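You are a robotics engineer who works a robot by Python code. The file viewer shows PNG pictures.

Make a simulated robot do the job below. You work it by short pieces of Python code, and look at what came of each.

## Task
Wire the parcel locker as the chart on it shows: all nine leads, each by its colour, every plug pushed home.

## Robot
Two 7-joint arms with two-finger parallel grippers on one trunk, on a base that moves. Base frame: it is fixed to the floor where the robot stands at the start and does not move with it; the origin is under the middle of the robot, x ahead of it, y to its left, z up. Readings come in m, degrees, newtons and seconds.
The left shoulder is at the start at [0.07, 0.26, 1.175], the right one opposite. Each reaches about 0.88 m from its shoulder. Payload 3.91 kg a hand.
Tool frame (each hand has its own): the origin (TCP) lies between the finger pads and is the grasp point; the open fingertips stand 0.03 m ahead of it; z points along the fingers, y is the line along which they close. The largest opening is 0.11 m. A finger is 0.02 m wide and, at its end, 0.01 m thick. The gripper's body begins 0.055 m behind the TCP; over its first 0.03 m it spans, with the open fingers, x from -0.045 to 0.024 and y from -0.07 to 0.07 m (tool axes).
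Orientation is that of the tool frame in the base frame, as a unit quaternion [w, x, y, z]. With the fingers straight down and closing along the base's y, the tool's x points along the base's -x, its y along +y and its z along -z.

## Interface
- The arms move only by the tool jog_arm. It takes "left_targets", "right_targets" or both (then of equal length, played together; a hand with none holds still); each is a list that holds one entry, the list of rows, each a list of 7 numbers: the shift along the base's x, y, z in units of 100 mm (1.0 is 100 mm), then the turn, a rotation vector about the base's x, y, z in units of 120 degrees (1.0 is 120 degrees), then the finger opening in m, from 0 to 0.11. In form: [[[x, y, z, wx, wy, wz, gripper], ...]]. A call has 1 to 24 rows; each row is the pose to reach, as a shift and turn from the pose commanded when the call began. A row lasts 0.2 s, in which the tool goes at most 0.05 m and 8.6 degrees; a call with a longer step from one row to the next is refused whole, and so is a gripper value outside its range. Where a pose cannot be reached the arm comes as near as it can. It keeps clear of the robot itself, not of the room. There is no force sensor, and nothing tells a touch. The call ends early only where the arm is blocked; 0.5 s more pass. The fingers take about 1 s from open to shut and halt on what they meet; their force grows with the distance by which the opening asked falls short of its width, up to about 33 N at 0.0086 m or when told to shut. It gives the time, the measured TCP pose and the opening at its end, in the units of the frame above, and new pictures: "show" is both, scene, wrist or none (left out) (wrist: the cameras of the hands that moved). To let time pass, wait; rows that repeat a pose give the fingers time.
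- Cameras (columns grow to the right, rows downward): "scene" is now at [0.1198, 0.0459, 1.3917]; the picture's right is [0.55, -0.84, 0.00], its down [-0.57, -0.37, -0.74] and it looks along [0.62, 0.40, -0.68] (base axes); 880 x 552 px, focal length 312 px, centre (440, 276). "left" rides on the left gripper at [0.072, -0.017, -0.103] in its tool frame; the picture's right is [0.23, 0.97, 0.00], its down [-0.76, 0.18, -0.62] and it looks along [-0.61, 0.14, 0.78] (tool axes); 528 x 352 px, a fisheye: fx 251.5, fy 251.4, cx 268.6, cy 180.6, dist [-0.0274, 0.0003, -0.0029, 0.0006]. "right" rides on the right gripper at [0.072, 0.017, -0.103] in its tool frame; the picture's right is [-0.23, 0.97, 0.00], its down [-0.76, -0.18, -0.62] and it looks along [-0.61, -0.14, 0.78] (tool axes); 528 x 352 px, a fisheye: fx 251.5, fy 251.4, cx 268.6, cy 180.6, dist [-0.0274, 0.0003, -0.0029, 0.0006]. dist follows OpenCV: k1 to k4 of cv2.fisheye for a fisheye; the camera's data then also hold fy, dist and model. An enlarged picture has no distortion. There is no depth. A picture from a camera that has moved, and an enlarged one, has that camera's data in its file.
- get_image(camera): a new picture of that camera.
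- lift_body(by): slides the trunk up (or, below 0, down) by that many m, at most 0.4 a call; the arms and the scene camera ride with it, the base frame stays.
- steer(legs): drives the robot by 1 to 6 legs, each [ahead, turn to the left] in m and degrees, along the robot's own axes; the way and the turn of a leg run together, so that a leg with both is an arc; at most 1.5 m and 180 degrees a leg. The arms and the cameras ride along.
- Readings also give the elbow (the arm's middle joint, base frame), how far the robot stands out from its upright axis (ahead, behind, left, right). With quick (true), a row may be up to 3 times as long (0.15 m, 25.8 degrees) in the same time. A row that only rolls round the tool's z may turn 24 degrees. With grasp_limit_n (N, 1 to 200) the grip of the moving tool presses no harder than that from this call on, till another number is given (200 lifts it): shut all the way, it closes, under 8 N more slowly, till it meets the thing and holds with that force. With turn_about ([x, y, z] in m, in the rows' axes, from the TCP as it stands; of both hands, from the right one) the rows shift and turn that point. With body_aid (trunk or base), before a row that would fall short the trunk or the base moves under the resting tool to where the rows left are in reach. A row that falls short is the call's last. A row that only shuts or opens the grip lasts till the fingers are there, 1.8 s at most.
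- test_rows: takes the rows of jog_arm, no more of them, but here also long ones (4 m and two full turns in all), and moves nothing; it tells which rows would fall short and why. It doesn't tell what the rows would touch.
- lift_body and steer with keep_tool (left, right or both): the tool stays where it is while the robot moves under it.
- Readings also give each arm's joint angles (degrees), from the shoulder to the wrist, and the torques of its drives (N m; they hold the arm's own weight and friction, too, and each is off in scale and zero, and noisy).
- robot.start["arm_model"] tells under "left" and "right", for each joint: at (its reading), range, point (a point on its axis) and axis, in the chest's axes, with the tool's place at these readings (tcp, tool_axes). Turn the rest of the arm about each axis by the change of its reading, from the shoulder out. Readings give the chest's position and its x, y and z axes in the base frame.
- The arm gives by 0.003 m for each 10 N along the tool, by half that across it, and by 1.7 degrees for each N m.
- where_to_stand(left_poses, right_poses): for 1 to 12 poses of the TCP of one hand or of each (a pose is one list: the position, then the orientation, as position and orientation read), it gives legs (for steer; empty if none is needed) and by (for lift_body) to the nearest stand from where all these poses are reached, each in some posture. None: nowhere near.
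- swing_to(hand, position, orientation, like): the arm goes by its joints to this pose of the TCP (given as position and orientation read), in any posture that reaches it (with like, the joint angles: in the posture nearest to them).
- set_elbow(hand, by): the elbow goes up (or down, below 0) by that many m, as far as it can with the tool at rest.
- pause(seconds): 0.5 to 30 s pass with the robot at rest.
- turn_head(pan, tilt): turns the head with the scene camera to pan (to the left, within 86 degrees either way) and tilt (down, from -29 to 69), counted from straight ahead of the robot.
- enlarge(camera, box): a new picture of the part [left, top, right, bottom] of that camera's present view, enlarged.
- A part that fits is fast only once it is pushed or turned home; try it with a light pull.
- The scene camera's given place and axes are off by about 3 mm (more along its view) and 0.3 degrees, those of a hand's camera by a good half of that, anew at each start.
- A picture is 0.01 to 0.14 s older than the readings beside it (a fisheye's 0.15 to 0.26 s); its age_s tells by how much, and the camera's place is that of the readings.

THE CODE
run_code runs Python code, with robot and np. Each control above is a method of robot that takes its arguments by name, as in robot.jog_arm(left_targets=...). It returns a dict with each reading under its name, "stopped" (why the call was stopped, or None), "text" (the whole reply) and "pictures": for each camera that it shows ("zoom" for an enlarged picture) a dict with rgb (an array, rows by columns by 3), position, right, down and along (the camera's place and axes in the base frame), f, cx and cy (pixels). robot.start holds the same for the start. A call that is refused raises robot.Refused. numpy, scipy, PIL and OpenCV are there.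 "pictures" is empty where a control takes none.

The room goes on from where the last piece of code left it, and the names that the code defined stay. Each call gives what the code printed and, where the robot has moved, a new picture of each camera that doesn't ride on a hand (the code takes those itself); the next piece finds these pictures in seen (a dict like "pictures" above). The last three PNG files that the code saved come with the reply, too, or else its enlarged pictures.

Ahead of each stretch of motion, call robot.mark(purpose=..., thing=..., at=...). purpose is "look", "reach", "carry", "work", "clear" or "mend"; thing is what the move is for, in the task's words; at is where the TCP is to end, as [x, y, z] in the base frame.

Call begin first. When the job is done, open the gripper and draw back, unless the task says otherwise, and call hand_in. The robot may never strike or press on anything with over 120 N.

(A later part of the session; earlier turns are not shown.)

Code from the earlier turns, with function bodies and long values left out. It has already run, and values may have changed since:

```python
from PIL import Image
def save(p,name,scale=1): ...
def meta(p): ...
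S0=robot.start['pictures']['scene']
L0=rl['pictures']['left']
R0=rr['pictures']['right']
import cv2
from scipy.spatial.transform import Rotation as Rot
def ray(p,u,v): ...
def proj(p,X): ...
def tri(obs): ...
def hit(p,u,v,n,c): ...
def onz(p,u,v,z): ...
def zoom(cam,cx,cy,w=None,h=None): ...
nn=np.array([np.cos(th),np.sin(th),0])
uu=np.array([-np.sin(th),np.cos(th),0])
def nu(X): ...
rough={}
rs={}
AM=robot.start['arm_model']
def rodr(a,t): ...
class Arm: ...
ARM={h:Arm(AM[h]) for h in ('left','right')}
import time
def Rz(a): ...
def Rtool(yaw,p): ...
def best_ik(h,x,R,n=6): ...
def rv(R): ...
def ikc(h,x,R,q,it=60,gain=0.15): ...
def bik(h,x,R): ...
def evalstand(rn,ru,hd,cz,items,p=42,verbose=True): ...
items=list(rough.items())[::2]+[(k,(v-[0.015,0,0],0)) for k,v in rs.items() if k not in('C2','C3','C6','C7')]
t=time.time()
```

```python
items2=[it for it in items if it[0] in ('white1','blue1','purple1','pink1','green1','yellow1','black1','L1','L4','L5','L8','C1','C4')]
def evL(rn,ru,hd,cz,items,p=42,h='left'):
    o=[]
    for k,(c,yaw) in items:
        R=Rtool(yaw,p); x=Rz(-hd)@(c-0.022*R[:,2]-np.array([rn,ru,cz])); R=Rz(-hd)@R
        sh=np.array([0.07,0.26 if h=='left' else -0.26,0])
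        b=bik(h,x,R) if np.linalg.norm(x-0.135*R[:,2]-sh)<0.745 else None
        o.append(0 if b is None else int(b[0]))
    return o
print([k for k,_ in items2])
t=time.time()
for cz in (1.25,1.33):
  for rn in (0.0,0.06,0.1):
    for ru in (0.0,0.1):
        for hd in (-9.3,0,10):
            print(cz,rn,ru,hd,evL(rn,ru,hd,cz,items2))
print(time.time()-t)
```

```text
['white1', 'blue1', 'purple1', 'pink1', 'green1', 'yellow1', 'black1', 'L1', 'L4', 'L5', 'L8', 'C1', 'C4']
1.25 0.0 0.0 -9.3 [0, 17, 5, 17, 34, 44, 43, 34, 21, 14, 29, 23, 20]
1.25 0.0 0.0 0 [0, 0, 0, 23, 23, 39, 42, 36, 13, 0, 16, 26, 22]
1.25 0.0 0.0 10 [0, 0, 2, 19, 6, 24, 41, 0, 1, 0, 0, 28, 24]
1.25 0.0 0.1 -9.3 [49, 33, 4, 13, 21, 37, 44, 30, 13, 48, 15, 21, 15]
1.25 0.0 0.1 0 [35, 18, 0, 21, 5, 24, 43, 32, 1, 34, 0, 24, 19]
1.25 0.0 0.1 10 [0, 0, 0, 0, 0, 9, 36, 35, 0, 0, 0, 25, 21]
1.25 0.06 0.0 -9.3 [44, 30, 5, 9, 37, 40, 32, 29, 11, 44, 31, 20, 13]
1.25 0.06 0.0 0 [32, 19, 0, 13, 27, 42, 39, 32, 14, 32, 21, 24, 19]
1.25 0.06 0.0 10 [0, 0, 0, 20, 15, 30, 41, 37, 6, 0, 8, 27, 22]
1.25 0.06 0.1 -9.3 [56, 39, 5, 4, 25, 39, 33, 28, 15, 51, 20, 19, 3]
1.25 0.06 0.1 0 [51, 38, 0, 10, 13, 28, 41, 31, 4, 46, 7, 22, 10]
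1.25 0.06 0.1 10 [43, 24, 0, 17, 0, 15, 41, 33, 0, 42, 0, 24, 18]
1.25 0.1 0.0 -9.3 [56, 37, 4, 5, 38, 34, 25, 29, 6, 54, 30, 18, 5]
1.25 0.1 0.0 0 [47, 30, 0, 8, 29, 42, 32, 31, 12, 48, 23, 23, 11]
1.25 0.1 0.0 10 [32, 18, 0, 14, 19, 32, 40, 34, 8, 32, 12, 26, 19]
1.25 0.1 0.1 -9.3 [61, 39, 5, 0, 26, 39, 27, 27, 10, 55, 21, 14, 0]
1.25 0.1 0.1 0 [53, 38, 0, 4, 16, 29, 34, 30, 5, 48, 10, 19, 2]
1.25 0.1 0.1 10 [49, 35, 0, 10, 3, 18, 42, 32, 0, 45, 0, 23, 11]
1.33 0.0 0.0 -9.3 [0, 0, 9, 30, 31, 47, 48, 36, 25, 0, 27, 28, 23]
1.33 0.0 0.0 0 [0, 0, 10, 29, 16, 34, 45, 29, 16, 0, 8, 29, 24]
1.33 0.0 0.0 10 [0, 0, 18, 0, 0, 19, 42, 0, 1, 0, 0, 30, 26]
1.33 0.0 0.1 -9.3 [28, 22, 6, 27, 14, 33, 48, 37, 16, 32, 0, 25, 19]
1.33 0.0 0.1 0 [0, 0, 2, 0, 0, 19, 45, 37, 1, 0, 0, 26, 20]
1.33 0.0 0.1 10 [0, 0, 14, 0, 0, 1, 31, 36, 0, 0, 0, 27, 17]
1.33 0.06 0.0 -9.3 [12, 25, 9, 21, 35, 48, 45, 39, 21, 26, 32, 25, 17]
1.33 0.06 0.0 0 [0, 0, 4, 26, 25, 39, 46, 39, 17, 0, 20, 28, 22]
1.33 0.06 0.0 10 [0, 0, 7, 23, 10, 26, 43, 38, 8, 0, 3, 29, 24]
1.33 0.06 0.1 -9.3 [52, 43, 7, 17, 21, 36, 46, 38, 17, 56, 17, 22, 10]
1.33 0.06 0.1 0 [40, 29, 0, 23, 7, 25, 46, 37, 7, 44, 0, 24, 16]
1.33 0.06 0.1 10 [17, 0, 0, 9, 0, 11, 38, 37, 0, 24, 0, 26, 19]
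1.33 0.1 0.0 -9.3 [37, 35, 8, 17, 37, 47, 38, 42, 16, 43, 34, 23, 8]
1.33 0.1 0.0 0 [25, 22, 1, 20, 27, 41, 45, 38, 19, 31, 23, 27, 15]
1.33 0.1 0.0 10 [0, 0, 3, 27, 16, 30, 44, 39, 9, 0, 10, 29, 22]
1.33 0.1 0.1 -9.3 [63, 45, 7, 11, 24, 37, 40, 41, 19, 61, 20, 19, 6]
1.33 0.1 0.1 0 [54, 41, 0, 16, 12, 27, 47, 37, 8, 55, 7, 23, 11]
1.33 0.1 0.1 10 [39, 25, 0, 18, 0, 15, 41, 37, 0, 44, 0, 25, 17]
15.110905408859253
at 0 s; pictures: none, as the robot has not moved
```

```python
def W(n,u,z):  # locker frame -> base
    return np.multiply.outer(n,nn)+np.multiply.outer(u,uu)+np.multiply.outer(z,np.array([0,0,1.]))
def tiles(box,cam='scene',w=160,h=100):
    l,t,r,b=box; T=[]
    nx=max(1,int(np.ceil((r-l-4)/(w-4)))); ny=max(1,int(np.ceil((b-t-4)/(h-4))))
    for y in (np.linspace(t,b-h,ny) if ny>1 else [(t+b-h)/2]):
        for x in (np.linspace(l,r-w,nx) if nx>1 else [(l+r-w)/2]):
            x=min(max(x,0),880-w); y=min(max(y,0),552-h)
            T.append(robot.enlarge(camera=cam,box=[float(x),float(y),float(x+w),float(y+h)])['pictures']['zoom'])
    return T
def sample(T,X):
    if isinstance(T,dict): T=[T]
    out=np.zeros(X.shape[:2]+(3,),np.uint8); best=np.full(X.shape[:2],-1.0)
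    for p in T:
        uv=proj(p,X).astype(np.float32)-0.5; H,Wd=p['rgb'].shape[:2]
        m=np.minimum(np.minimum(uv[...,0],Wd-1-uv[...,0]),np.minimum(uv[...,1],H-1-uv[...,1]))
        if p.get('model')!='fisheye': m[(X-p['position'])@p['along']<=0]=-1
        im=cv2.remap(np.ascontiguousarray(p['rgb']).astype(np.uint8),uv[...,0],uv[...,1],cv2.INTER_CUBIC)
        k=(m>best)&(m>=0); out[k]=im[k]; best[k]=m[k]
    return out
def gam(im,g=0.75): return (255*(im/255.)**g).astype(np.uint8)
def faceview(T,n=0.772,u=(0.74,-0.12),z=(1.25,0.79),res=0.0006):
    U,Z=np.meshgrid(np.arange(u[0],u[1],-res),np.arange(z[0],z[1],-res))
    return sample(T,W(np.full(U.shape,n),U,Z))
def topview(T,z=0.81,u=(0.78,-0.16),n=(0.82,0.38),res=0.0006):
    U,N=np.meshgrid(np.arange(u[0],u[1],-res),np.arange(n[0],n[1],-res))
    return sample(T,W(N,U,np.full(U.shape,z)))
def put(im,name): Image.fromarray(im).save(name)
t=time.time()
T0=tiles([228,70,665,450]); print(len(T0),time.time()-t)
put(gam(faceview(T0)),'face.png'); put(gam(topview(T0)),'top.png')
```

```text
12 14.687792539596558
at 0 s; pictures: face.png, top.png
```

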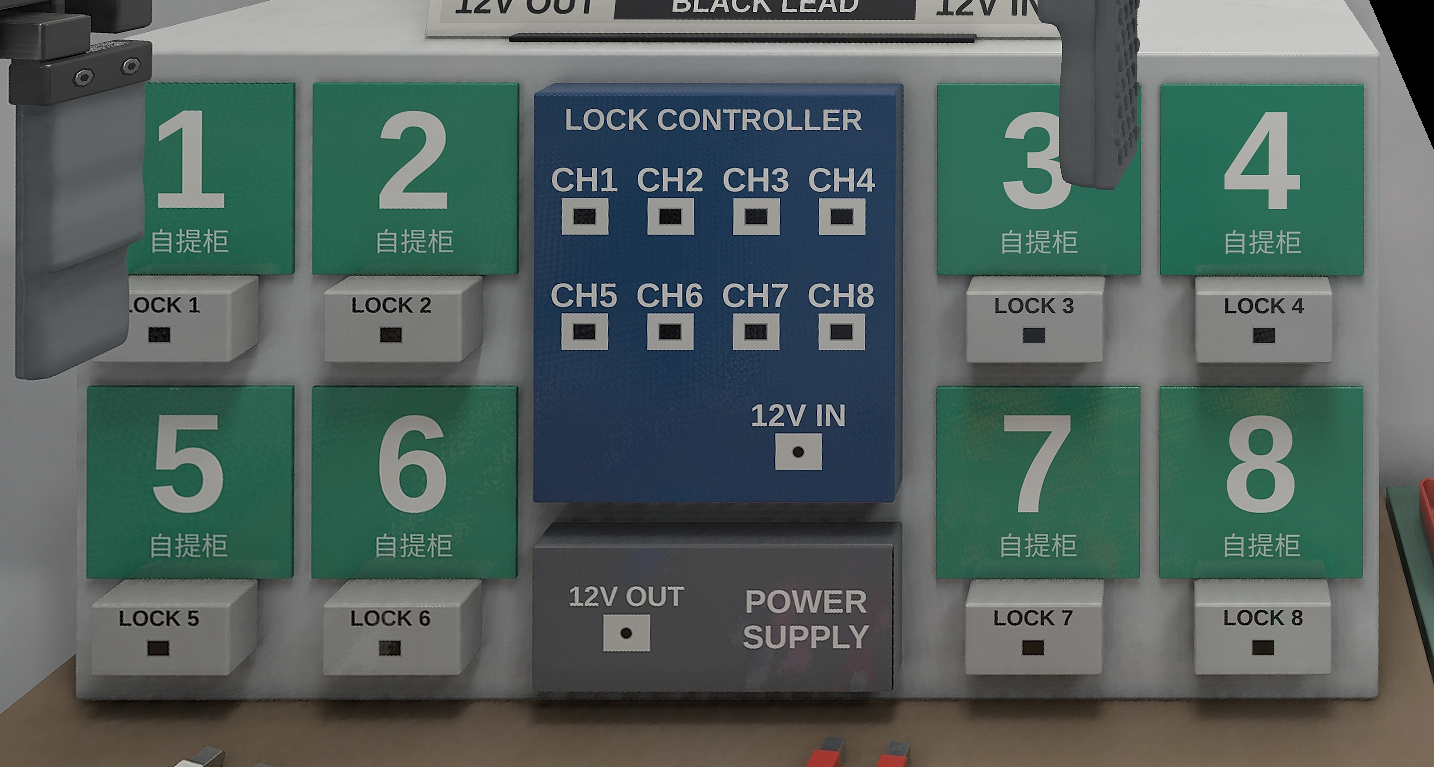

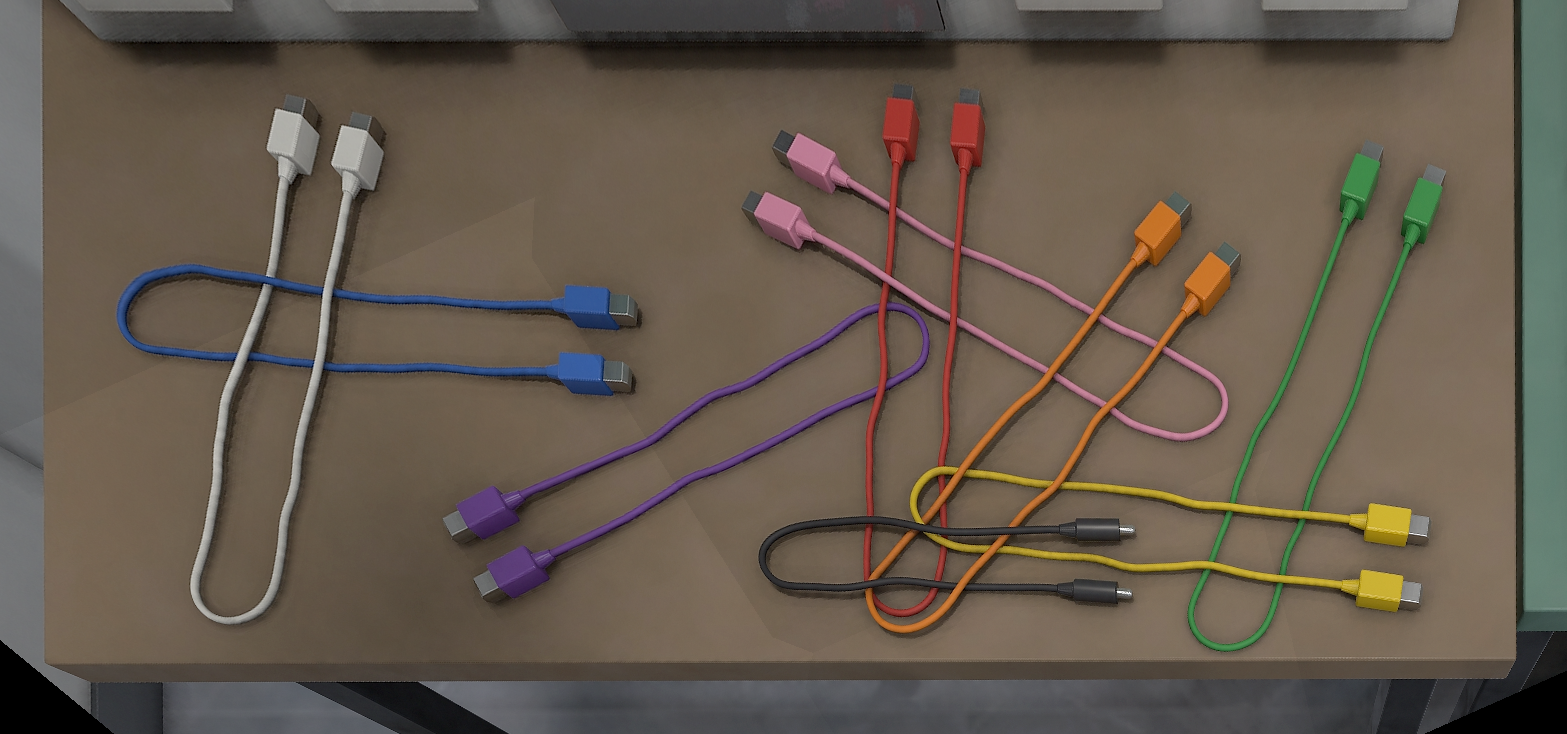

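```python
def zat(cam,X,w=88,ref=None):
    p=ref if ref is not None else robot.get_image(camera=cam)['pictures'][cam]
    u,v=proj(p,X)
    Wd,H=(880,552) if cam=='scene' else (528,352)
    h=w*552/880 if cam=='scene' else w
    l=float(min(max(u-w/2,0),Wd-w)); t=float(min(max(v-h/2,0),H-h))
    return robot.enlarge(camera=cam,box=[l,t,l+w,t+h])['pictures']['zoom']
TL0=[zat('left',W(n,u,z),110,L0) for n,u,z in [(0.77,0.40,0.86),(0.5,0.13,0.81),(0.55,0.47,0.81),(0.74,0.58,0.84),(0.72,0.25,0.83)]]
TR0=[zat('right',W(n,u,z),110,R0) for n,u,z in [(0.77,0.03,0.86),(0.5,0.03,0.81),(0.77,0.35,1.05),(0.77,0.5,0.9)]]
print(meta(TL0[0]))
put(gam(np.vstack([faceview(TL0),faceview(TR0)])),'face.png'); put(gam(np.vstack([topview(TL0),topview(TR0)])),'top.png')
```

```text
{'position': array([0.2858, 0.4303, 1.3608]), 'right': array([-0.2264,  0.974 , -0.0006]), 'down': array([0.7617, 0.1774, 0.6232]), 'along': array([ 0.6071,  0.1406, -0.7821]), 'f': 1160.0, 'cx': 274.7, 'cy': 234.0, 'age_s': 0.233}
at 0 s; pictures: face.png, top.png
```

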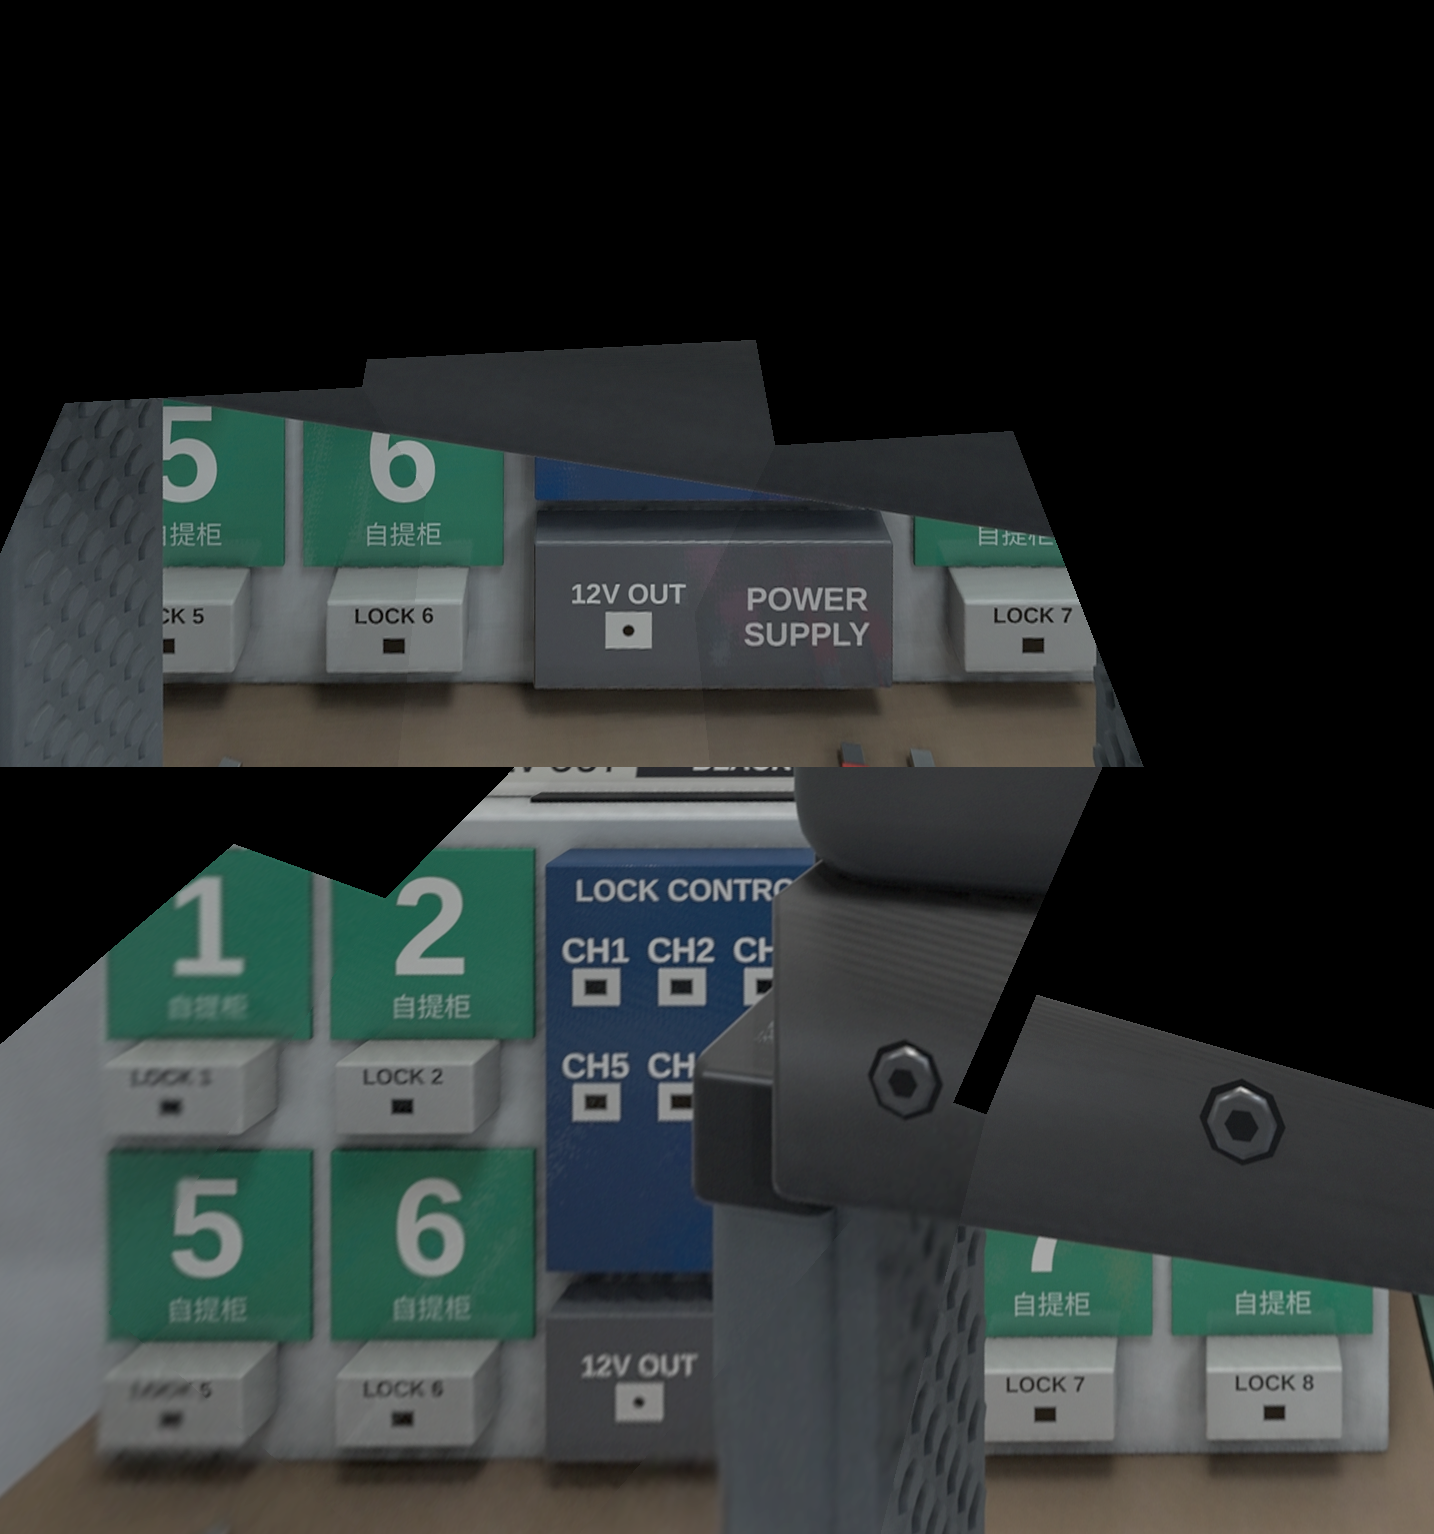

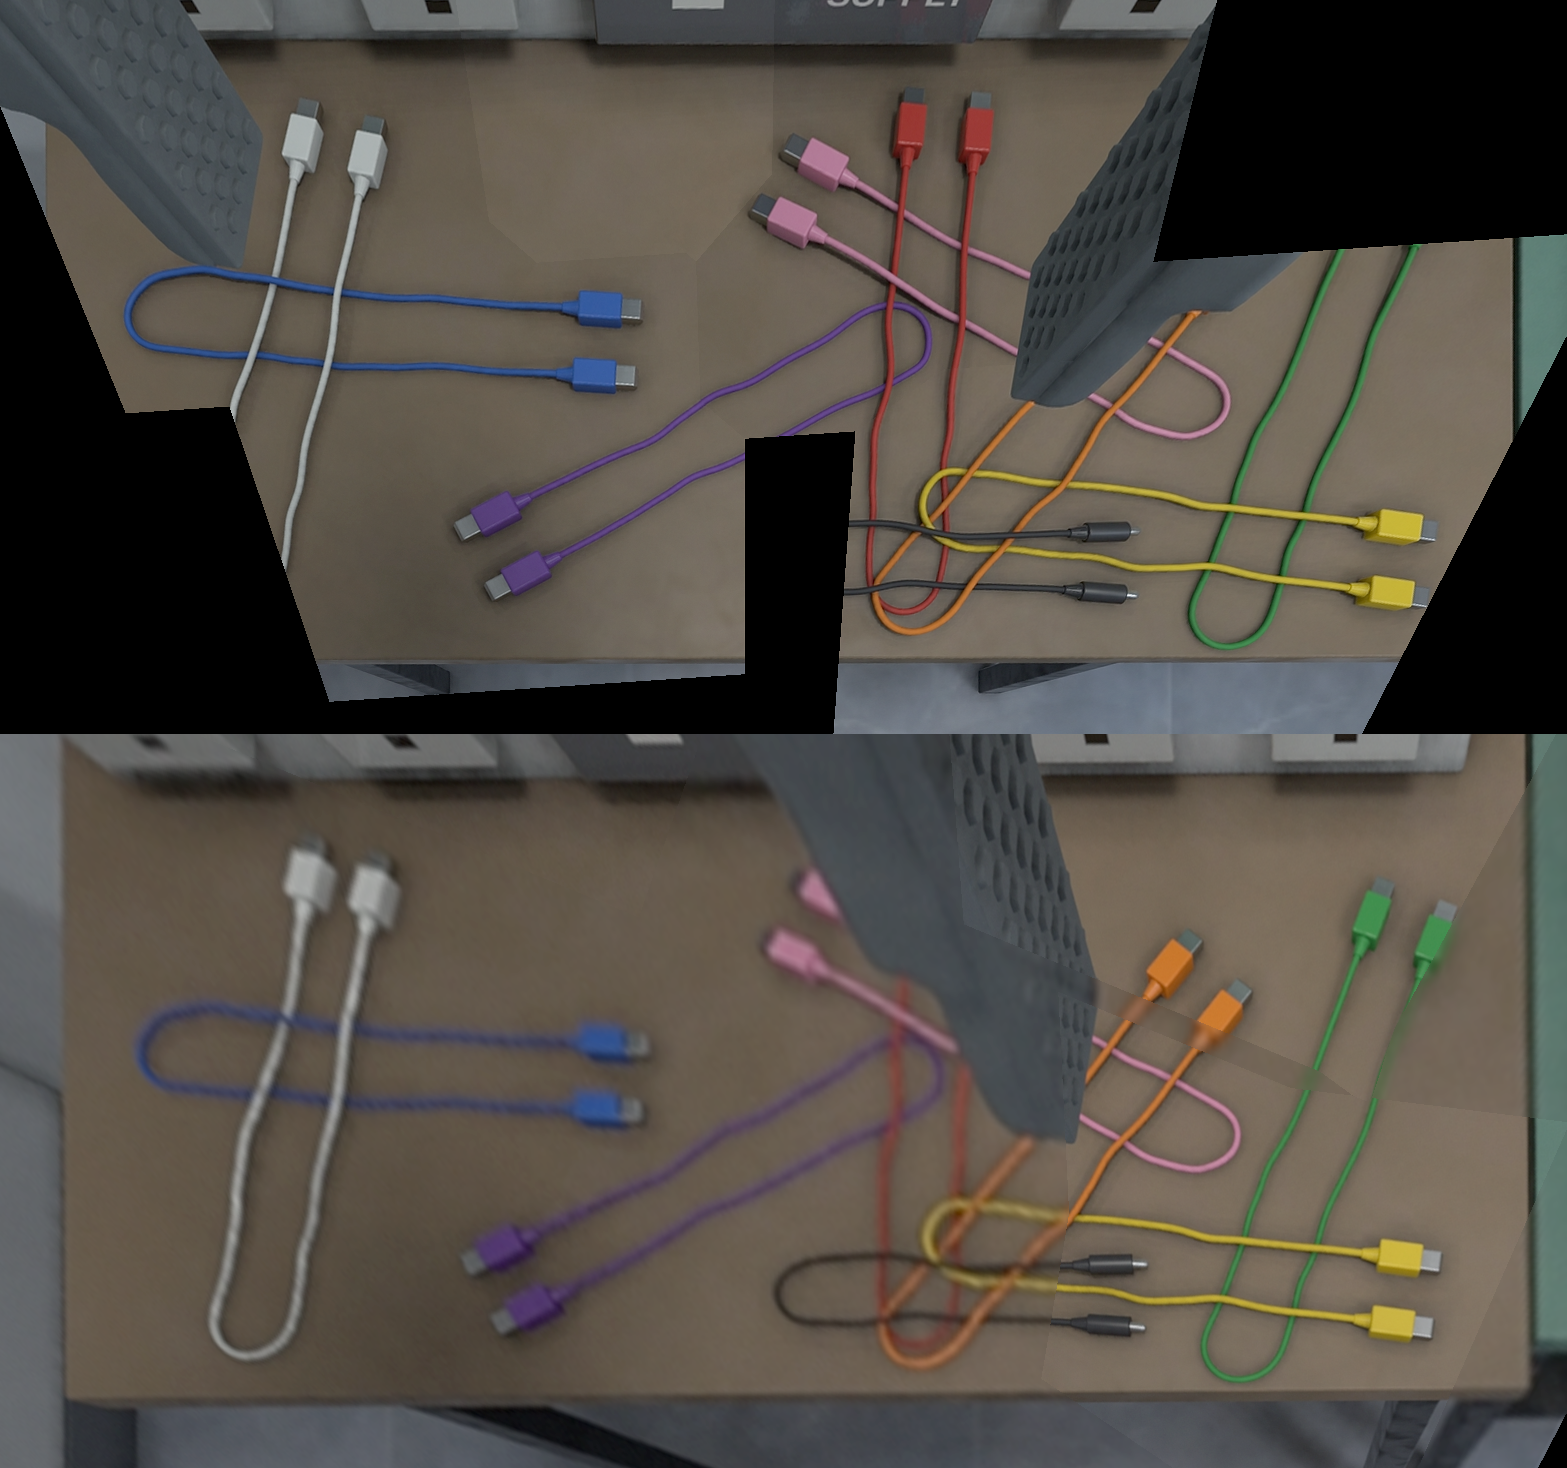

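```python
RL=Rz(9.3)  # locker frame -> base
def q_of(R):
    x,y,z,w=Rot.from_matrix(R).as_quat(); return [float(w),float(x),float(y),float(z)]
def R_of(q): return Rot.from_quat([q[1],q[2],q[3],q[0]]).as_matrix()
for (c,yaw,p) in [((0.50,-0.27,1.13),68,55),((0.5,-0.27,1.13),60,50),((0.46,-0.27,1.15),60,50),((0.5,-0.25,1.17),55,48)]:
    R=RL@Rtool(yaw,p); x=RL@np.array(c)-[0,0,1.33]
    for s in ([40,20,-40,80,-20,-60,50],[0,30,30,100,40,-40,-40],[10,20,-10,110,-50,-60,40]):
        q,e,m=ikc('right',x,R,np.radians(s)); P=ARM['right'].fk(q,True)[2]
        print(c,yaw,p,np.degrees(q).round(),round(e,4),round(m),P[3])
```

```text
(0.5, -0.27, 1.13) 68 55 [ 78.  55. -80. 109. -41.  16.  70.] 0.0 35 [ 0.3057 -0.5544 -0.0457]
(0.5, -0.27, 1.13) 68 55 [-61. 140.  25. 110.  14.  19.  86.] 0.0 5 [ 0.3426 -0.4948  0.1216]
(0.5, -0.27, 1.13) 68 55 [ 78.  55. -80. 109. -41.  16.  70.] 0.0 35 [ 0.3057 -0.5544 -0.0457]
(0.5, -0.27, 1.13) 60 50 [ 81.  55. -82. 114. -43.   6.  79.] 0.0 30 [ 0.3086 -0.5537 -0.0337]
(0.5, -0.27, 1.13) 60 50 [-59. 139.  29. 115.   5.   9.  91.] 0.0 7 [ 0.3355 -0.4993  0.1286]
(0.5, -0.27, 1.13) 60 50 [ 81.  55. -82. 114. -43.   6.  79.] 0.0 30 [ 0.3086 -0.5537 -0.0337]
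(0.46, -0.27, 1.15) 60 50 [ 83.  60. -81. 123. -44.   4.  84.] 0.0 21 [ 0.2854 -0.5721 -0.0235]
(0.46, -0.27, 1.15) 60 50 [-54. 134.  29. 123.   0.   6.  90.] 0.0 12 [ 0.3051 -0.5245  0.138 ]
(0.46, -0.27, 1.15) 60 50 [ 83.  60. -81. 123. -44.   4.  84.] 0.0 21 [ 0.2854 -0.5721 -0.0235]
(0.5, -0.25, 1.17) 55 48 [ 90.  53. -86. 118. -46.   0.  92.] 0.0 26 [ 0.3234 -0.543   0.0031]
(0.5, -0.25, 1.17) 55 48 [  44.  -22.   26.  123.   14. -114.  -81.] 0.1933 1 [ 0.3356 -0.1294 -0.2375]
(0.5, -0.25, 1.17) 55 48 [ 90.  53. -86. 118. -46.   0.  92.] 0.0 26 [ 0.3234 -0.543   0.0031]
at 0 s; pictures: none, as the robot has not moved
```

```python
xr=RL@np.array([0.50,-0.27,1.13]); Rr=RL@Rtool(68,55)
robot.mark(purpose='look',thing='wiring chart',at=[0.3152,0.0284,1.50])
r=robot.lift_body(by=0.155); print(r['text'])
robot.mark(purpose='clear',thing='right hand, out of the view of the locker',at=xr.tolist())
r=robot.swing_to(hand='right',position=xr.tolist(),orientation=q_of(Rr),like=[78,55,-80,109,-41,16,70]); print(r['text'])
LAST=r
```

```text
time_s: 2.5
left_position: [0.3609, 0.4475, 1.4119]
left_orientation: [0.0, 0.001, 1.0, 0.0]
left_gripper_width: 0.1102
left_joint angles: [-0.2, 146.7, 14.0, 107.7, -76.2, 56.7, 122.8]
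left_joint torques: [9.81, 8.71, 3.04, -8.61, 0.01, 0.05, -0.1]
left_elbow: [0.0993, 0.4632, 1.6486]
right_position: [0.3162, 0.0291, 1.499]
right_orientation: [-0.001, 0.0, 1.0, 0.0]
right_gripper_width: 0.1101
right_joint angles: [168.2, -4.5, -110.1, 86.9, -61.6, 79.3, -171.5]
right_joint torques: [8.97, 9.85, 1.4, -8.8, 0.08, -0.01, -0.03]
right_elbow: [0.1556, -0.2002, 1.695]
trunk travel left (down, up): [-0.84, 0.1]
robot x, y, heading: [-0.0007, -0.002, 0.2]
stands out: [0.414, 0.284, 0.541, 0.323]
chest position: [0.0007, 0.0004, 1.3296]
chest axes: [[1.0, 0.0, -0.0005], [0.0, 1.0, -0.0003], [0.0005, 0.0003, 1.0]]
head pan, tilt: [33.2, 42.5]
time_s: 7.6
left_position: [0.3599, 0.4465, 1.4114]
left_orientation: [0.0, 0.001, 1.0, 0.0]
left_gripper_width: 0.1102
left_joint angles: [-0.2, 146.4, 14.2, 108.1, -76.0, 56.4, 123.3]
left_joint torques: [9.38, 8.66, 3.2, -8.37, 0.07, -0.01, -0.06]
left_elbow: [0.1011, 0.4647, 1.6549]
right_position: [0.537, -0.1869, 1.1304]
right_orientation: [0.36, -0.552, 0.693, 0.29]
right_gripper_width: 0.1101
right_joint angles: [78.3, 55.6, -81.6, 108.7, -40.1, 15.8, 70.0]
right_joint torques: [18.33, 1.48, 9.58, 0.86, 1.24, 0.19, -0.07]
right_elbow: [0.307, -0.5568, 1.2887]
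trunk travel left (down, up): [-0.84, 0.1]
robot x, y, heading: [-0.0007, -0.002, 0.2]
stands out: [0.608, 0.284, 0.542, 0.628]
chest position: [0.0002, 0.0002, 1.3308]
chest axes: [[1.0, 0.0, -0.0002], [0.0, 1.0, -0.0001], [0.0002, 0.0001, 1.0]]
head pan, tilt: [33.3, 42.5]
at 8 s; pictures: scene
```

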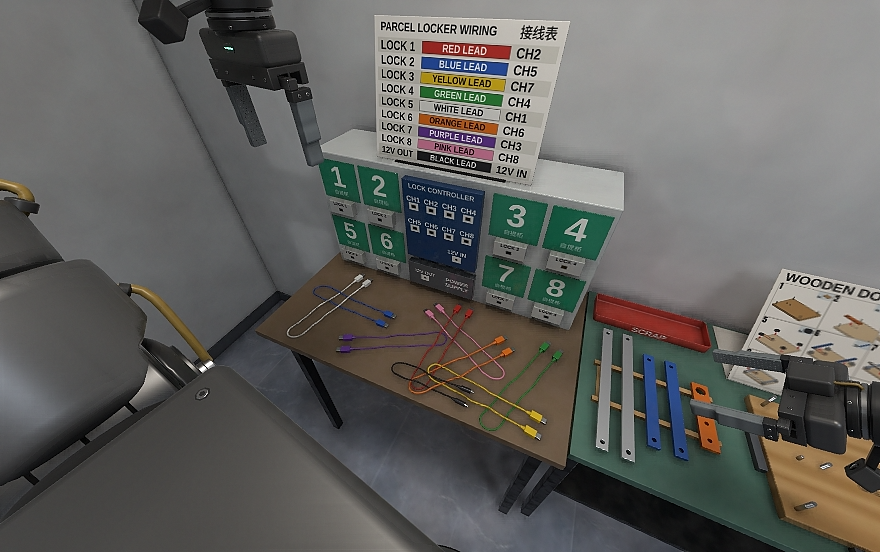

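```python
z=robot.enlarge(camera='scene',box=[340,10,610,185])['pictures']['zoom']; save(z,'chart.png')
T1=tiles([255,150,630,470])
R1=robot.get_image(camera='right')['pictures']['right']; save(R1,'r1.png',2); print(meta(R1))
L1=robot.get_image(camera='left')['pictures']['left']; print(meta(L1)); print(meta(T1[0]))
put(gam(faceview(T1)),'face.png')
```

```text
{'position': array([ 0.4931, -0.3051,  1.1286]), 'right': array([-0.9197,  0.3441,  0.1892]), 'down': array([ 0.1593, -0.1134,  0.9807]), 'along': array([0.3588, 0.932 , 0.0494]), 'f': 251.5, 'cx': 268.6, 'cy': 180.6, 'fy': 251.4, 'dist': array([-0.0274,  0.0003, -0.0029,  0.0006]), 'model': 'fisheye', 'age_s': 0.152}
{'position': array([0.2859, 0.4302, 1.5151]), 'right': array([-0.2253,  0.9743, -0.0004]), 'down': array([0.7616, 0.1762, 0.6237]), 'along': array([ 0.6077,  0.1402, -0.7817]), 'f': 251.5, 'cx': 268.6, 'cy': 180.6, 'fy': 251.4, 'dist': array([-0.0274,  0.0003, -0.0029,  0.0006]), 'model': 'fisheye', 'age_s': 0.239}
{'position': array([0.1199, 0.0457, 1.5485]), 'right': array([ 0.5483, -0.8363, -0.0001]), 'down': array([-0.5656, -0.3708, -0.7366]), 'along': array([ 0.616 ,  0.4039, -0.6763]), 'f': 1713.1, 'cx': 1017.5, 'cy': 694.0, 'age_s': 0.017}
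at 8 s; pictures: chart.png, r1.png, face.png
```

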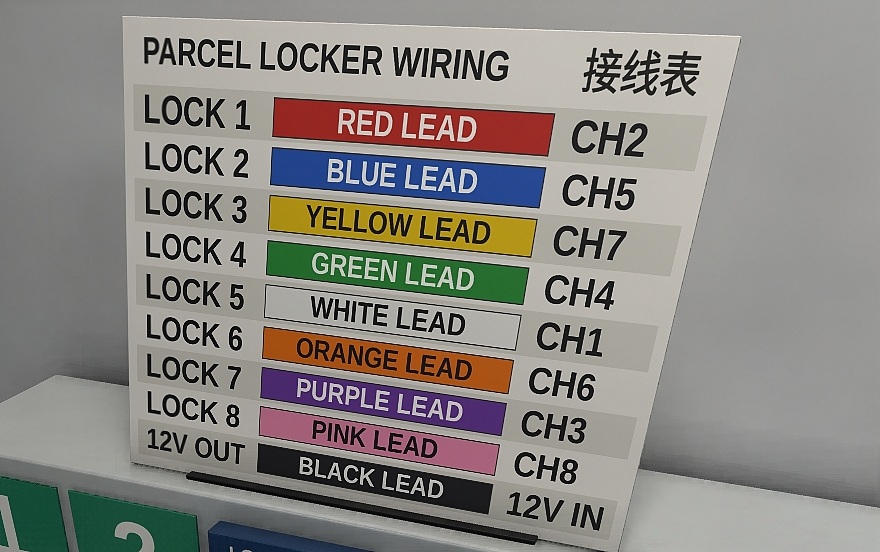

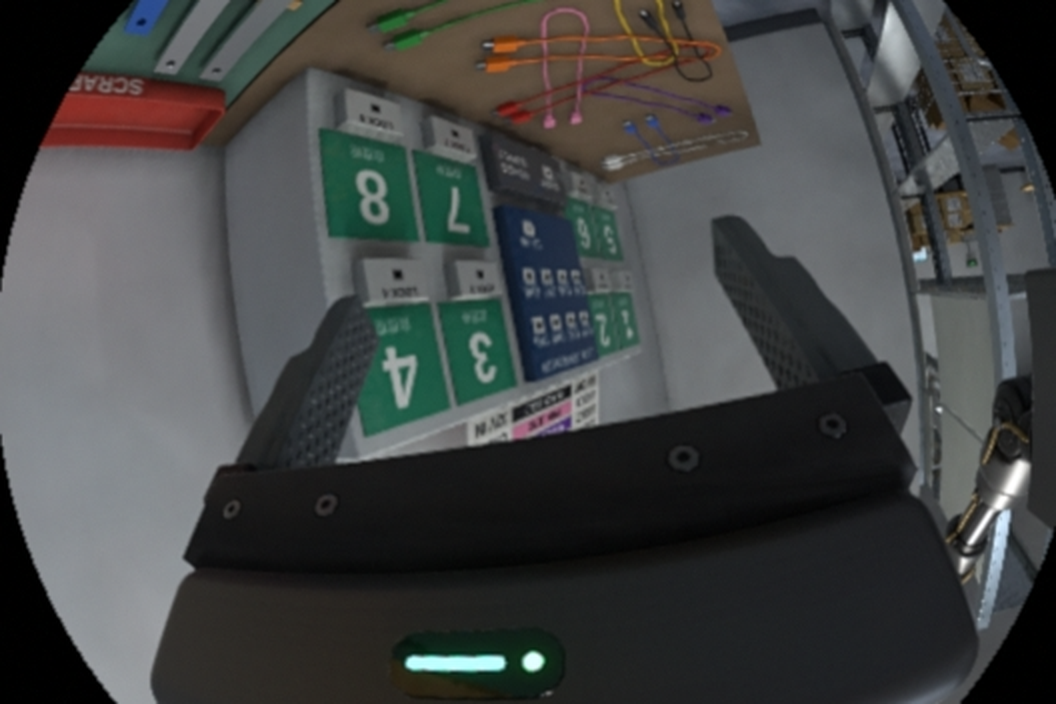

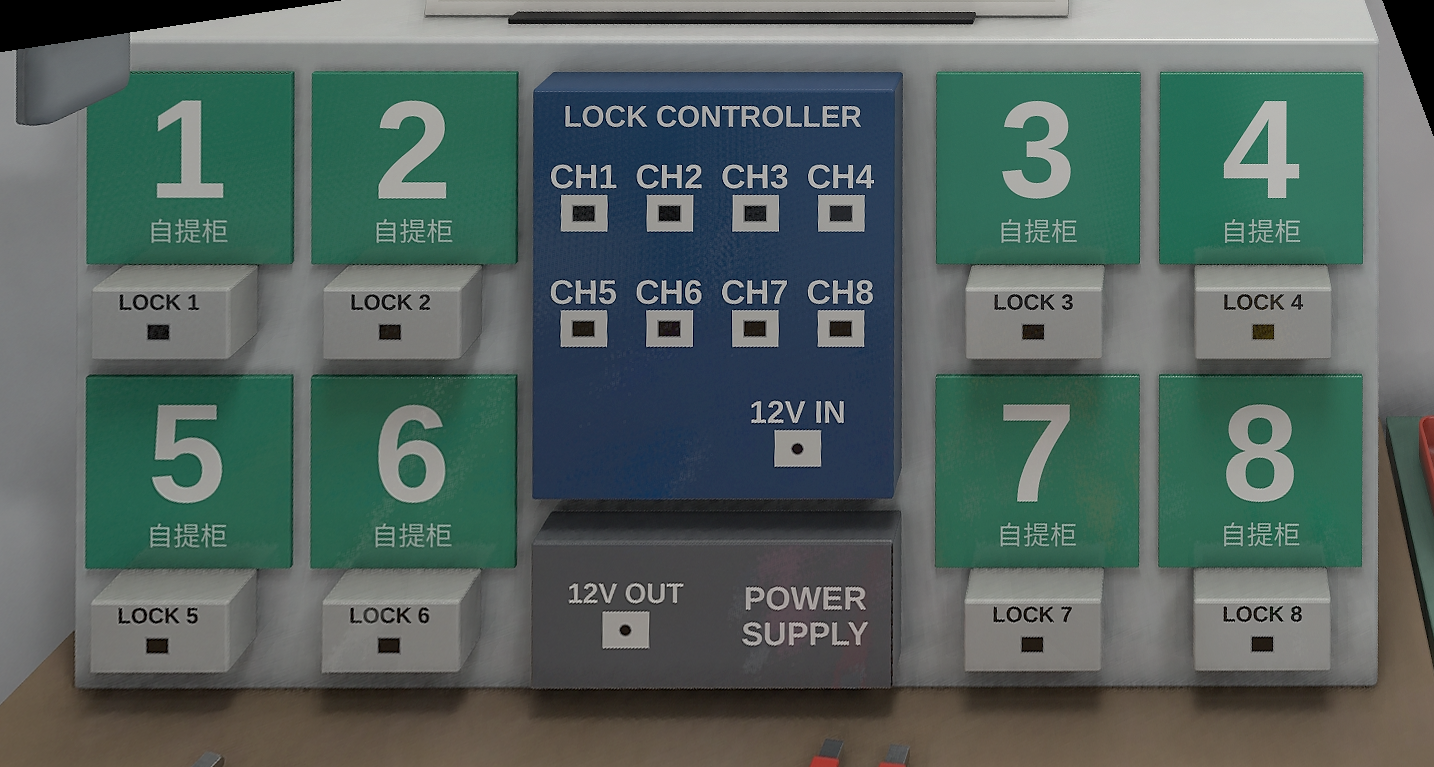

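```python
CHART={'red':('L1','C2'),'blue':('L2','C5'),'yellow':('L3','C7'),'green':('L4','C4'),'white':('L5','C1'),'orange':('L6','C6'),'purple':('L7','C3'),'pink':('L8','C8'),'black':('OUT','IN')}
TL1=[zat('left',W(n,u,z),100,L1) for n,u,z in [(0.77,0.42,0.88),(0.5,0.13,0.81),(0.55,0.6,0.81),(0.77,0.6,0.88),(0.75,0.2,0.88)]]
TR1=[zat('right',W(n,u,z),88,R1) for n,u,z in [(0.77,0.0,0.87),(0.77,0.1,1.05),(0.77,-0.01,1.05),(0.77,0.33,1.05),(0.77,0.3,0.87),(0.55,0.15,0.81)]]
VIEWS={'S0':T0,'S1':T1,'L0':TL0,'L1':TL1,'R0':TR0,'R1':TR1}
fpx={'C1':(584,213.5),'C2':(669.5,213.5),'C3':(755,213.5),'C4':(841,213.5),'C5':(583,329),'C6':(669,329),'C7':(755,329),'C8':(840.5,329),'IN':(797,449),'OUT':(625,630),
'L1':(158.5,332),'L2':(390,332),'L3':(1033,332),'L4':(1263,332),'L5':(157,645.5),'L6':(389,645.5),'L7':(1032,645),'L8':(1262,644.5)}
F0={k:np.array([0.772,0.74-0.0006*x,1.25-0.0006*y]) for k,(x,y) in fpx.items()}
tpx={'wloop':(232,605),'bloop':(135,312),'puloop':(915,340),'piloop':(1205,412),'gloop':(1226,635),'kloop':(775,560)}
G0={k:np.array([0.82-0.0006*y,0.78-0.0006*x,0.811]) for k,(x,y) in tpx.items()}
def patch(T,c,face,hw,hh,res=0.0003):
    a=np.arange(-hw,hw+1)*res; b=np.arange(-hh,hh+1)*res; A,B=np.meshgrid(a,b)
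    X=W(np.full(A.shape,c[0]),c[1]-A,c[2]-B) if face else W(c[0]-B,c[1]-A,np.full(A.shape,c[2]))
    return sample(T,X)
def match(ref,im):
    R=cv2.matchTemplate(im.astype(np.float32),ref.astype(np.float32),cv2.TM_CCOEFF_NORMED)
    _,mx,_,(x,y)=cv2.minMaxLoc(R)
    if not(0<x<R.shape[1]-1 and 0<y<R.shape[0]-1): return 0,0,0
    dx=(R[y,x-1]-R[y,x+1])/(2*(R[y,x-1]+R[y,x+1]-2*R[y,x])); dy=(R[y-1,x]-R[y+1,x])/(2*(R[y-1,x]+R[y+1,x]-2*R[y,x]))
    return x+dx-(R.shape[1]-1)/2,y+dy-(R.shape[0]-1)/2,mx
OBS=[]
for face,D in ((True,F0),(False,G0)):
    for k,c in D.items():
        off=np.array([0,0,0.007]) if face else np.zeros(3)
        hw,hh=(70,60) if face else (60,60)
        ref=patch(T1,c+off,face,hw,hh); s=k
        for vn,T in VIEWS.items():
            im=patch(T,c+off,face,hw+50,hh+50)
            dx,dy,mx=match(ref,im)
            if mx>0.8 and (im.sum(2)==0).mean()<0.05:
                P=c+(np.array([0,-dx,-dy]) if face else np.array([-dy,-dx,0]))*0.0003
                OBS.append((vn,k,RL@P)); s+=f' | {vn} {dx*0.3:.1f} {dy*0.3:.1f} ({mx:.2f})'
        print(s)
```

```text
C1 | S0 0.5 1.9 (0.97) | S1 0.0 -0.0 (1.00) | R0 7.2 4.2 (0.91)
C2 | S0 0.5 1.9 (0.97) | S1 -0.0 0.0 (1.00) | R0 7.2 3.9 (0.91)
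C3 | S0 0.5 2.0 (0.97) | S1 -0.0 0.0 (1.00)
C4 | S0 0.5 2.0 (0.97) | S1 -0.0 -0.0 (1.00)
C5 | S0 0.5 1.9 (0.97) | S1 0.0 0.0 (1.00) | L1 1.6 -0.9 (0.96) | R0 7.5 3.9 (0.90)
C6 | S0 0.5 1.9 (0.96) | S1 -0.0 0.0 (1.00) | L1 1.2 -0.8 (0.95)
C7 | S0 0.5 1.9 (0.97) | S1 -0.0 -0.0 (1.00)
C8 | S0 0.5 2.0 (0.97) | S1 0.0 -0.0 (1.00)
IN | S0 0.5 1.9 (0.97) | S1 -0.0 0.0 (1.00) | L1 0.4 -1.9 (0.95)
OUT | S0 0.6 1.8 (0.98) | S1 -0.0 -0.0 (1.00) | L0 1.7 0.3 (0.96) | L1 1.4 -2.7 (0.95) | R0 8.2 3.1 (0.87)
L1 | S0 0.6 1.6 (0.94) | S1 0.0 -0.0 (1.00)
L2 | S0 0.6 1.7 (0.97) | S1 0.0 -0.0 (1.00) | L1 2.4 -1.2 (0.96) | R0 7.4 4.5 (0.88)
L3 | S0 0.5 2.1 (0.97) | S1 0.0 -0.0 (1.00) | L1 -0.2 -1.0 (0.95)
L4 | S0 0.5 2.2 (0.95) | S1 0.0 -0.0 (1.00)
L5 | S0 0.6 1.5 (0.98) | S1 0.0 -0.0 (1.00) | L1 4.1 -3.5 (0.93)
L6 | S0 0.6 1.6 (0.96) | S1 0.0 -0.0 (1.00) | L0 2.8 0.3 (0.95) | L1 2.8 -3.1 (0.94) | R0 8.3 3.9 (0.83)
L7 | S0 0.5 2.0 (0.96) | S1 0.0 0.0 (1.00) | L0 0.3 0.6 (0.95) | L1 -0.6 -2.6 (0.92) | R0 7.7 1.9 (0.92)
L8 | S0 0.5 2.2 (0.96) | S1 0.0 0.0 (1.00) | R0 7.2 1.1 (0.91)
wloop | S0 1.6 0.4 (0.97) | S1 0.0 -0.0 (1.00) | L1 3.1 -2.2 (0.96) | R0 13.1 1.1 (0.89)
bloop | S0 1.6 0.6 (0.96) | S1 -0.0 -0.0 (1.00) | L1 3.7 -1.7 (0.92) | R0 12.7 1.5 (0.83)
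puloop | S0 0.9 0.9 (0.93) | S1 0.0 0.0 (1.00)
piloop | S0 0.6 0.9 (0.98) | S1 -0.0 0.0 (1.00) | L0 1.4 0.3 (0.93) | L1 1.4 -0.7 (0.93) | R0 8.0 -0.1 (0.97)
gloop | S0 0.5 0.8 (0.96) | S1 -0.0 0.0 (1.00) | R0 8.3 -1.0 (0.95)
kloop | S0 0.9 0.1 (0.94) | S1 -0.0 0.0 (1.00) | R0 9.3 -0.2 (0.90)
at 8 s; pictures: 063_zoom.png, 064_zoom.png, 065_zoom.png
```

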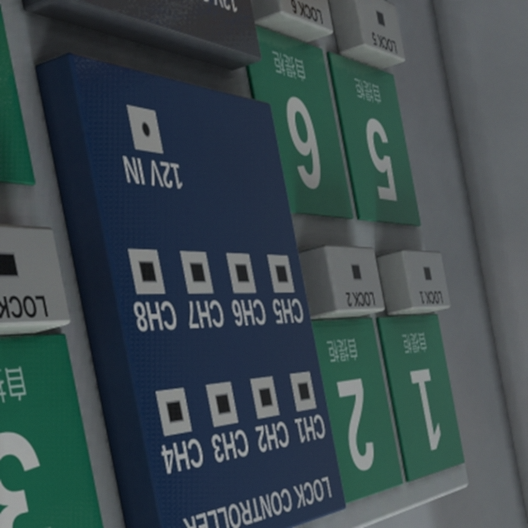

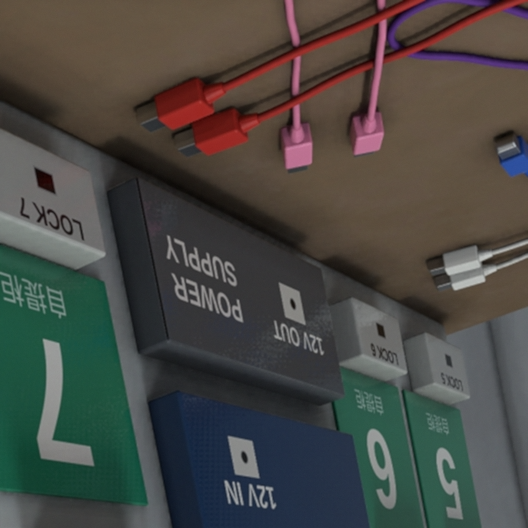

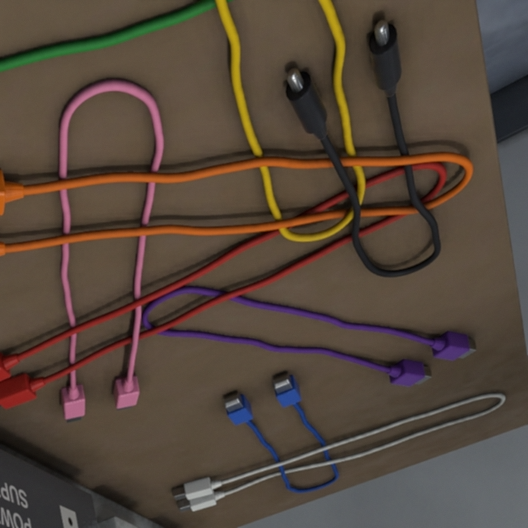

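```python
from scipy.optimize import least_squares
for face,D in ((True,F0),(False,G0)):
    for k,c in D.items():
        off=np.array([0,0,0.007]) if face else np.zeros(3)
        hw,hh=(70,60) if face else (60,60)
        ref=patch(T1,c+off,face,hw,hh)
        im=patch(TR1,c+off,face,hw+85,hh+60)
        dx,dy,mx=match(ref,im); print(k,round(dx*.3,1),round(dy*.3,1),round(mx,2))
put(gam(faceview(TR1)),'face.png')
```

```text
C1 22.9 6.8 0.9
C2 22.4 6.9 0.91
C3 21.9 6.9 0.91
C4 21.4 6.9 0.91
C5 23.4 5.8 0.89
C6 22.9 5.8 0.9
C7 22.5 5.7 0.91
C8 21.8 5.8 0.91
IN 22.6 4.5 0.9
OUT 24.1 2.4 0.88
L1 25.3 5.8 0.82
L2 24.3 5.8 0.83
L3 20.6 5.7 0.92
L4 18.8 5.7 0.93
L5 0.0 0.0 0
L6 25.3 2.4 0.81
L7 21.6 2.2 0.89
L8 19.7 2.2 0.92
wloop 0.0 0.0 0
bloop 0.0 0.0 0
puloop 19.8 0.3 0.41
piloop 17.7 -2.6 0.87
gloop 0.0 0.0 0
kloop 15.8 -1.1 0.78
at 8 s; pictures: face.png
```

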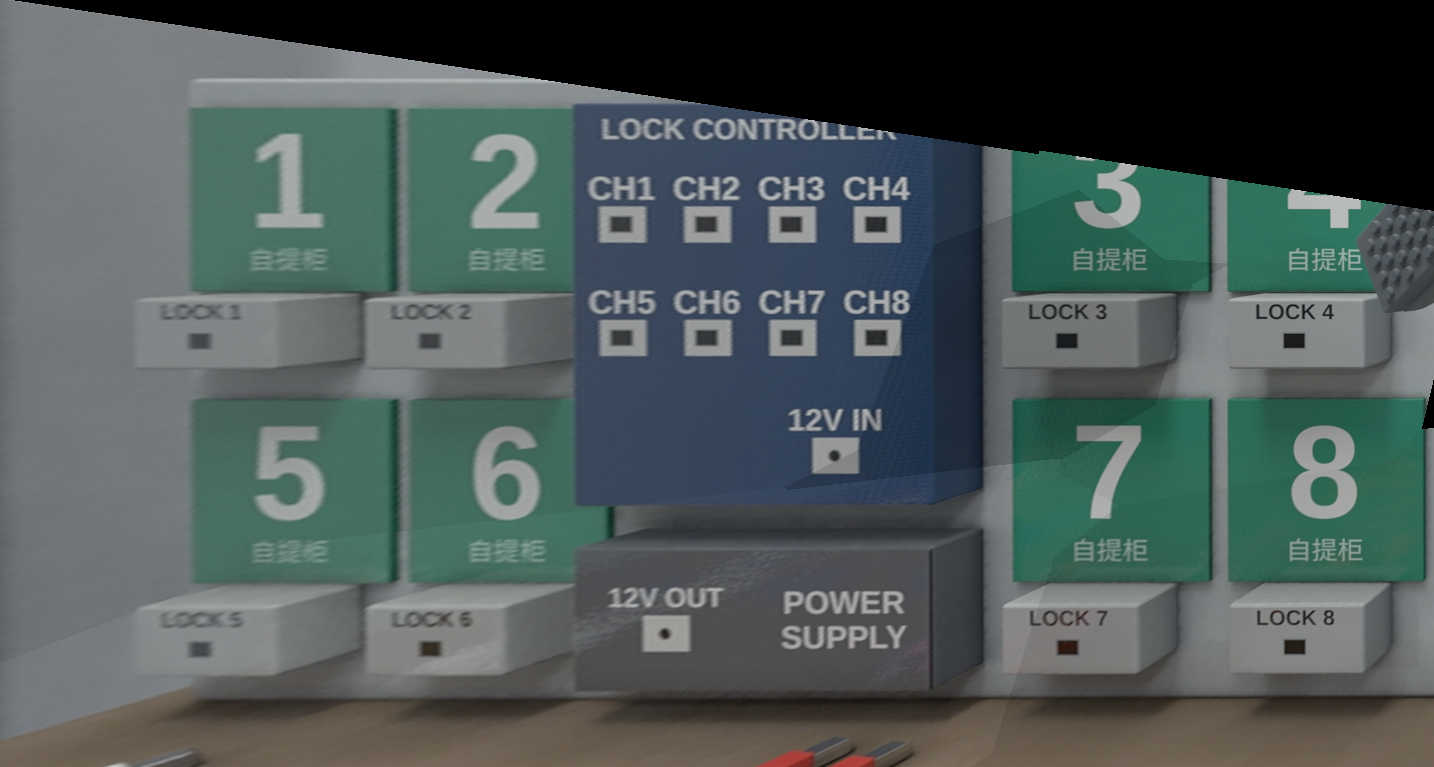

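```python
for face,D in ((True,F0),(False,G0)):
    for k,c in D.items():
        off=np.array([0,0,0.007]) if face else np.zeros(3)
        hw,hh=(70,60) if face else (60,60)
        ref=patch(T1,c+off,face,hw,hh); im=patch(TR1,c+off,face,hw+100,hh+60)
        dx,dy,mx=match(ref,im)
        if mx>0.8: OBS.append(('R1',k,RL@(c+(np.array([0,-dx,-dy]) if face else np.array([-dy,-dx,0]))*0.0003)))
VM={k:T[0] for k,T in VIEWS.items()}
def camR(p): return np.c_[p['right'],p['down'],p['along']]
# zoom pictures may be turned; use the plain camera frames for the mount error
VF={'S0':S0,'S1':T1[0],'L0':L0,'L1':L1,'R0':R0,'R1':R1}
fk_=list(F0); gk_=list(G0); vk=list(VF)
def unpack(x):
    i=0; n0,yw,zt=x[:3]; i=3
    P={}
    for k in fk_:
        u,z=x[i:i+2]; i+=2; P[k]=RL@np.array([n0-np.tan(yw)*(u-0.31),u,z])
    for k in gk_:
        n,u=x[i:i+2]; i+=2; P[k]=RL@np.array([n,u,zt])
    M={c:x[i+6*j:i+6*j+6] for j,c in enumerate('SLR')}; i+=18
    V={v:x[i+6*j:i+6*j+6] for j,v in enumerate(vk)}
    return P,M,V
def res(x):
    P,M,V=unpack(x); r=[]
    for vn,k,X in OBS:
        p=VF[vn]; Rc=camR(p); o=p['position']; d=Rc.T@(X-o); d/=np.linalg.norm(d)
        m=M[vn[0]]; v=V[vn]
        o2=o+Rc@m[:3]+v[:3]; R2=Rot.from_rotvec(v[3:]).as_matrix()@Rc@Rot.from_rotvec(m[3:]).as_matrix()
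        e=R2.T@(P[k]-o2); e/=np.linalg.norm(e)
        r+=list((e-d)/0.0004)
    for c in 'SLR':
        s=1 if c=='S' else 0.6
        r+=list(M[c][:3]/(np.array([0.002,0.002,0.004])*s))+list(M[c][3:]/np.radians(0.25*s))
    for v in vk: r+=list(V[v][:3]/0.001)+list(V[v][3:]/np.radians(0.08))
    return np.array(r)
x0=np.r_[0.772,0,0.811,np.concatenate([F0[k][1:] for k in fk_]),np.concatenate([G0[k][:2] for k in gk_]),np.zeros(18+36)]
sol=least_squares(res,x0,x_scale=0.001); P,M,V=unpack(sol.x)
C=np.linalg.inv(sol.jac.T@sol.jac); sd=np.sqrt(np.diag(C))
print('cost',2*sol.cost,len(OBS),'n0,yaw,zt',sol.x[0],np.degrees(sol.x[1]),sol.x[2],sd[0],np.degrees(sd[1]),sd[2])
for k in fk_: print(k,nu(P[k]))
for c in M: print(c,M[c][:3]*1000,np.degrees(M[c][3:]))
for v in V: print(v,V[v][:3]*1000,np.degrees(V[v][3:]))
```

```text
cost 25.013555793908917 96 n0,yaw,zt 0.7809937364499994 0.25524223932798085 0.8012773368353293 0.0013747113357581511 0.09061504033723301 0.0016284024086639223
C1 [0.7806 0.3891 1.1135]
C2 [0.7809 0.3371 1.1135]
C3 [0.7811 0.2852 1.1135]
C4 [0.7813 0.2329 1.1135]
C5 [0.7806 0.3895 1.0432]
C6 [0.7809 0.3372 1.0431]
C7 [0.7811 0.285  1.0432]
C8 [0.7813 0.233  1.0431]
IN [0.7812 0.2593 0.9701]
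OUT [0.7808 0.3635 0.8601]
L1 [0.7795 0.6464 1.0416]
L2 [0.7801 0.5065 1.0415]
L3 [0.7819 0.1158 1.0412]
L4 [ 0.7825 -0.0244  1.041 ]
L5 [0.7795 0.6469 0.8514]
L6 [0.7801 0.5066 0.851 ]
L7 [0.7819 0.1159 0.8502]
L8 [ 0.7825 -0.0244  0.8501]
S [ 3.0572  2.019  -0.6938] [-0.0863  0.1147 -0.0723]
L [0.2536 0.5588 1.8142] [ 0.115   0.0073 -0.1279]
R [ 0.7836 -0.143  -1.3372] [ 0.0573 -0.0389  0.0819]
S0 [-0.0157 -0.4805 -0.2502] [-0.008   0.0052  0.0022]
S1 [ 0.1225 -0.3634 -0.0922] [-0.0081 -0.0051 -0.0058]
L0 [ 0.338   0.0222 -0.5003] [0.0108 0.0076 0.0076]
L1 [0.109  0.2622 0.4958] [-0.0387  0.0195  0.0221]
R0 [-0.2082  0.1538  0.4272] [-0.0019  0.0019 -0.0295]
R1 [-0.3456  0.4057 -0.0803] [-0.0116  0.0056  0.0119]
at 8 s; pictures: none, as the robot has not moved
```

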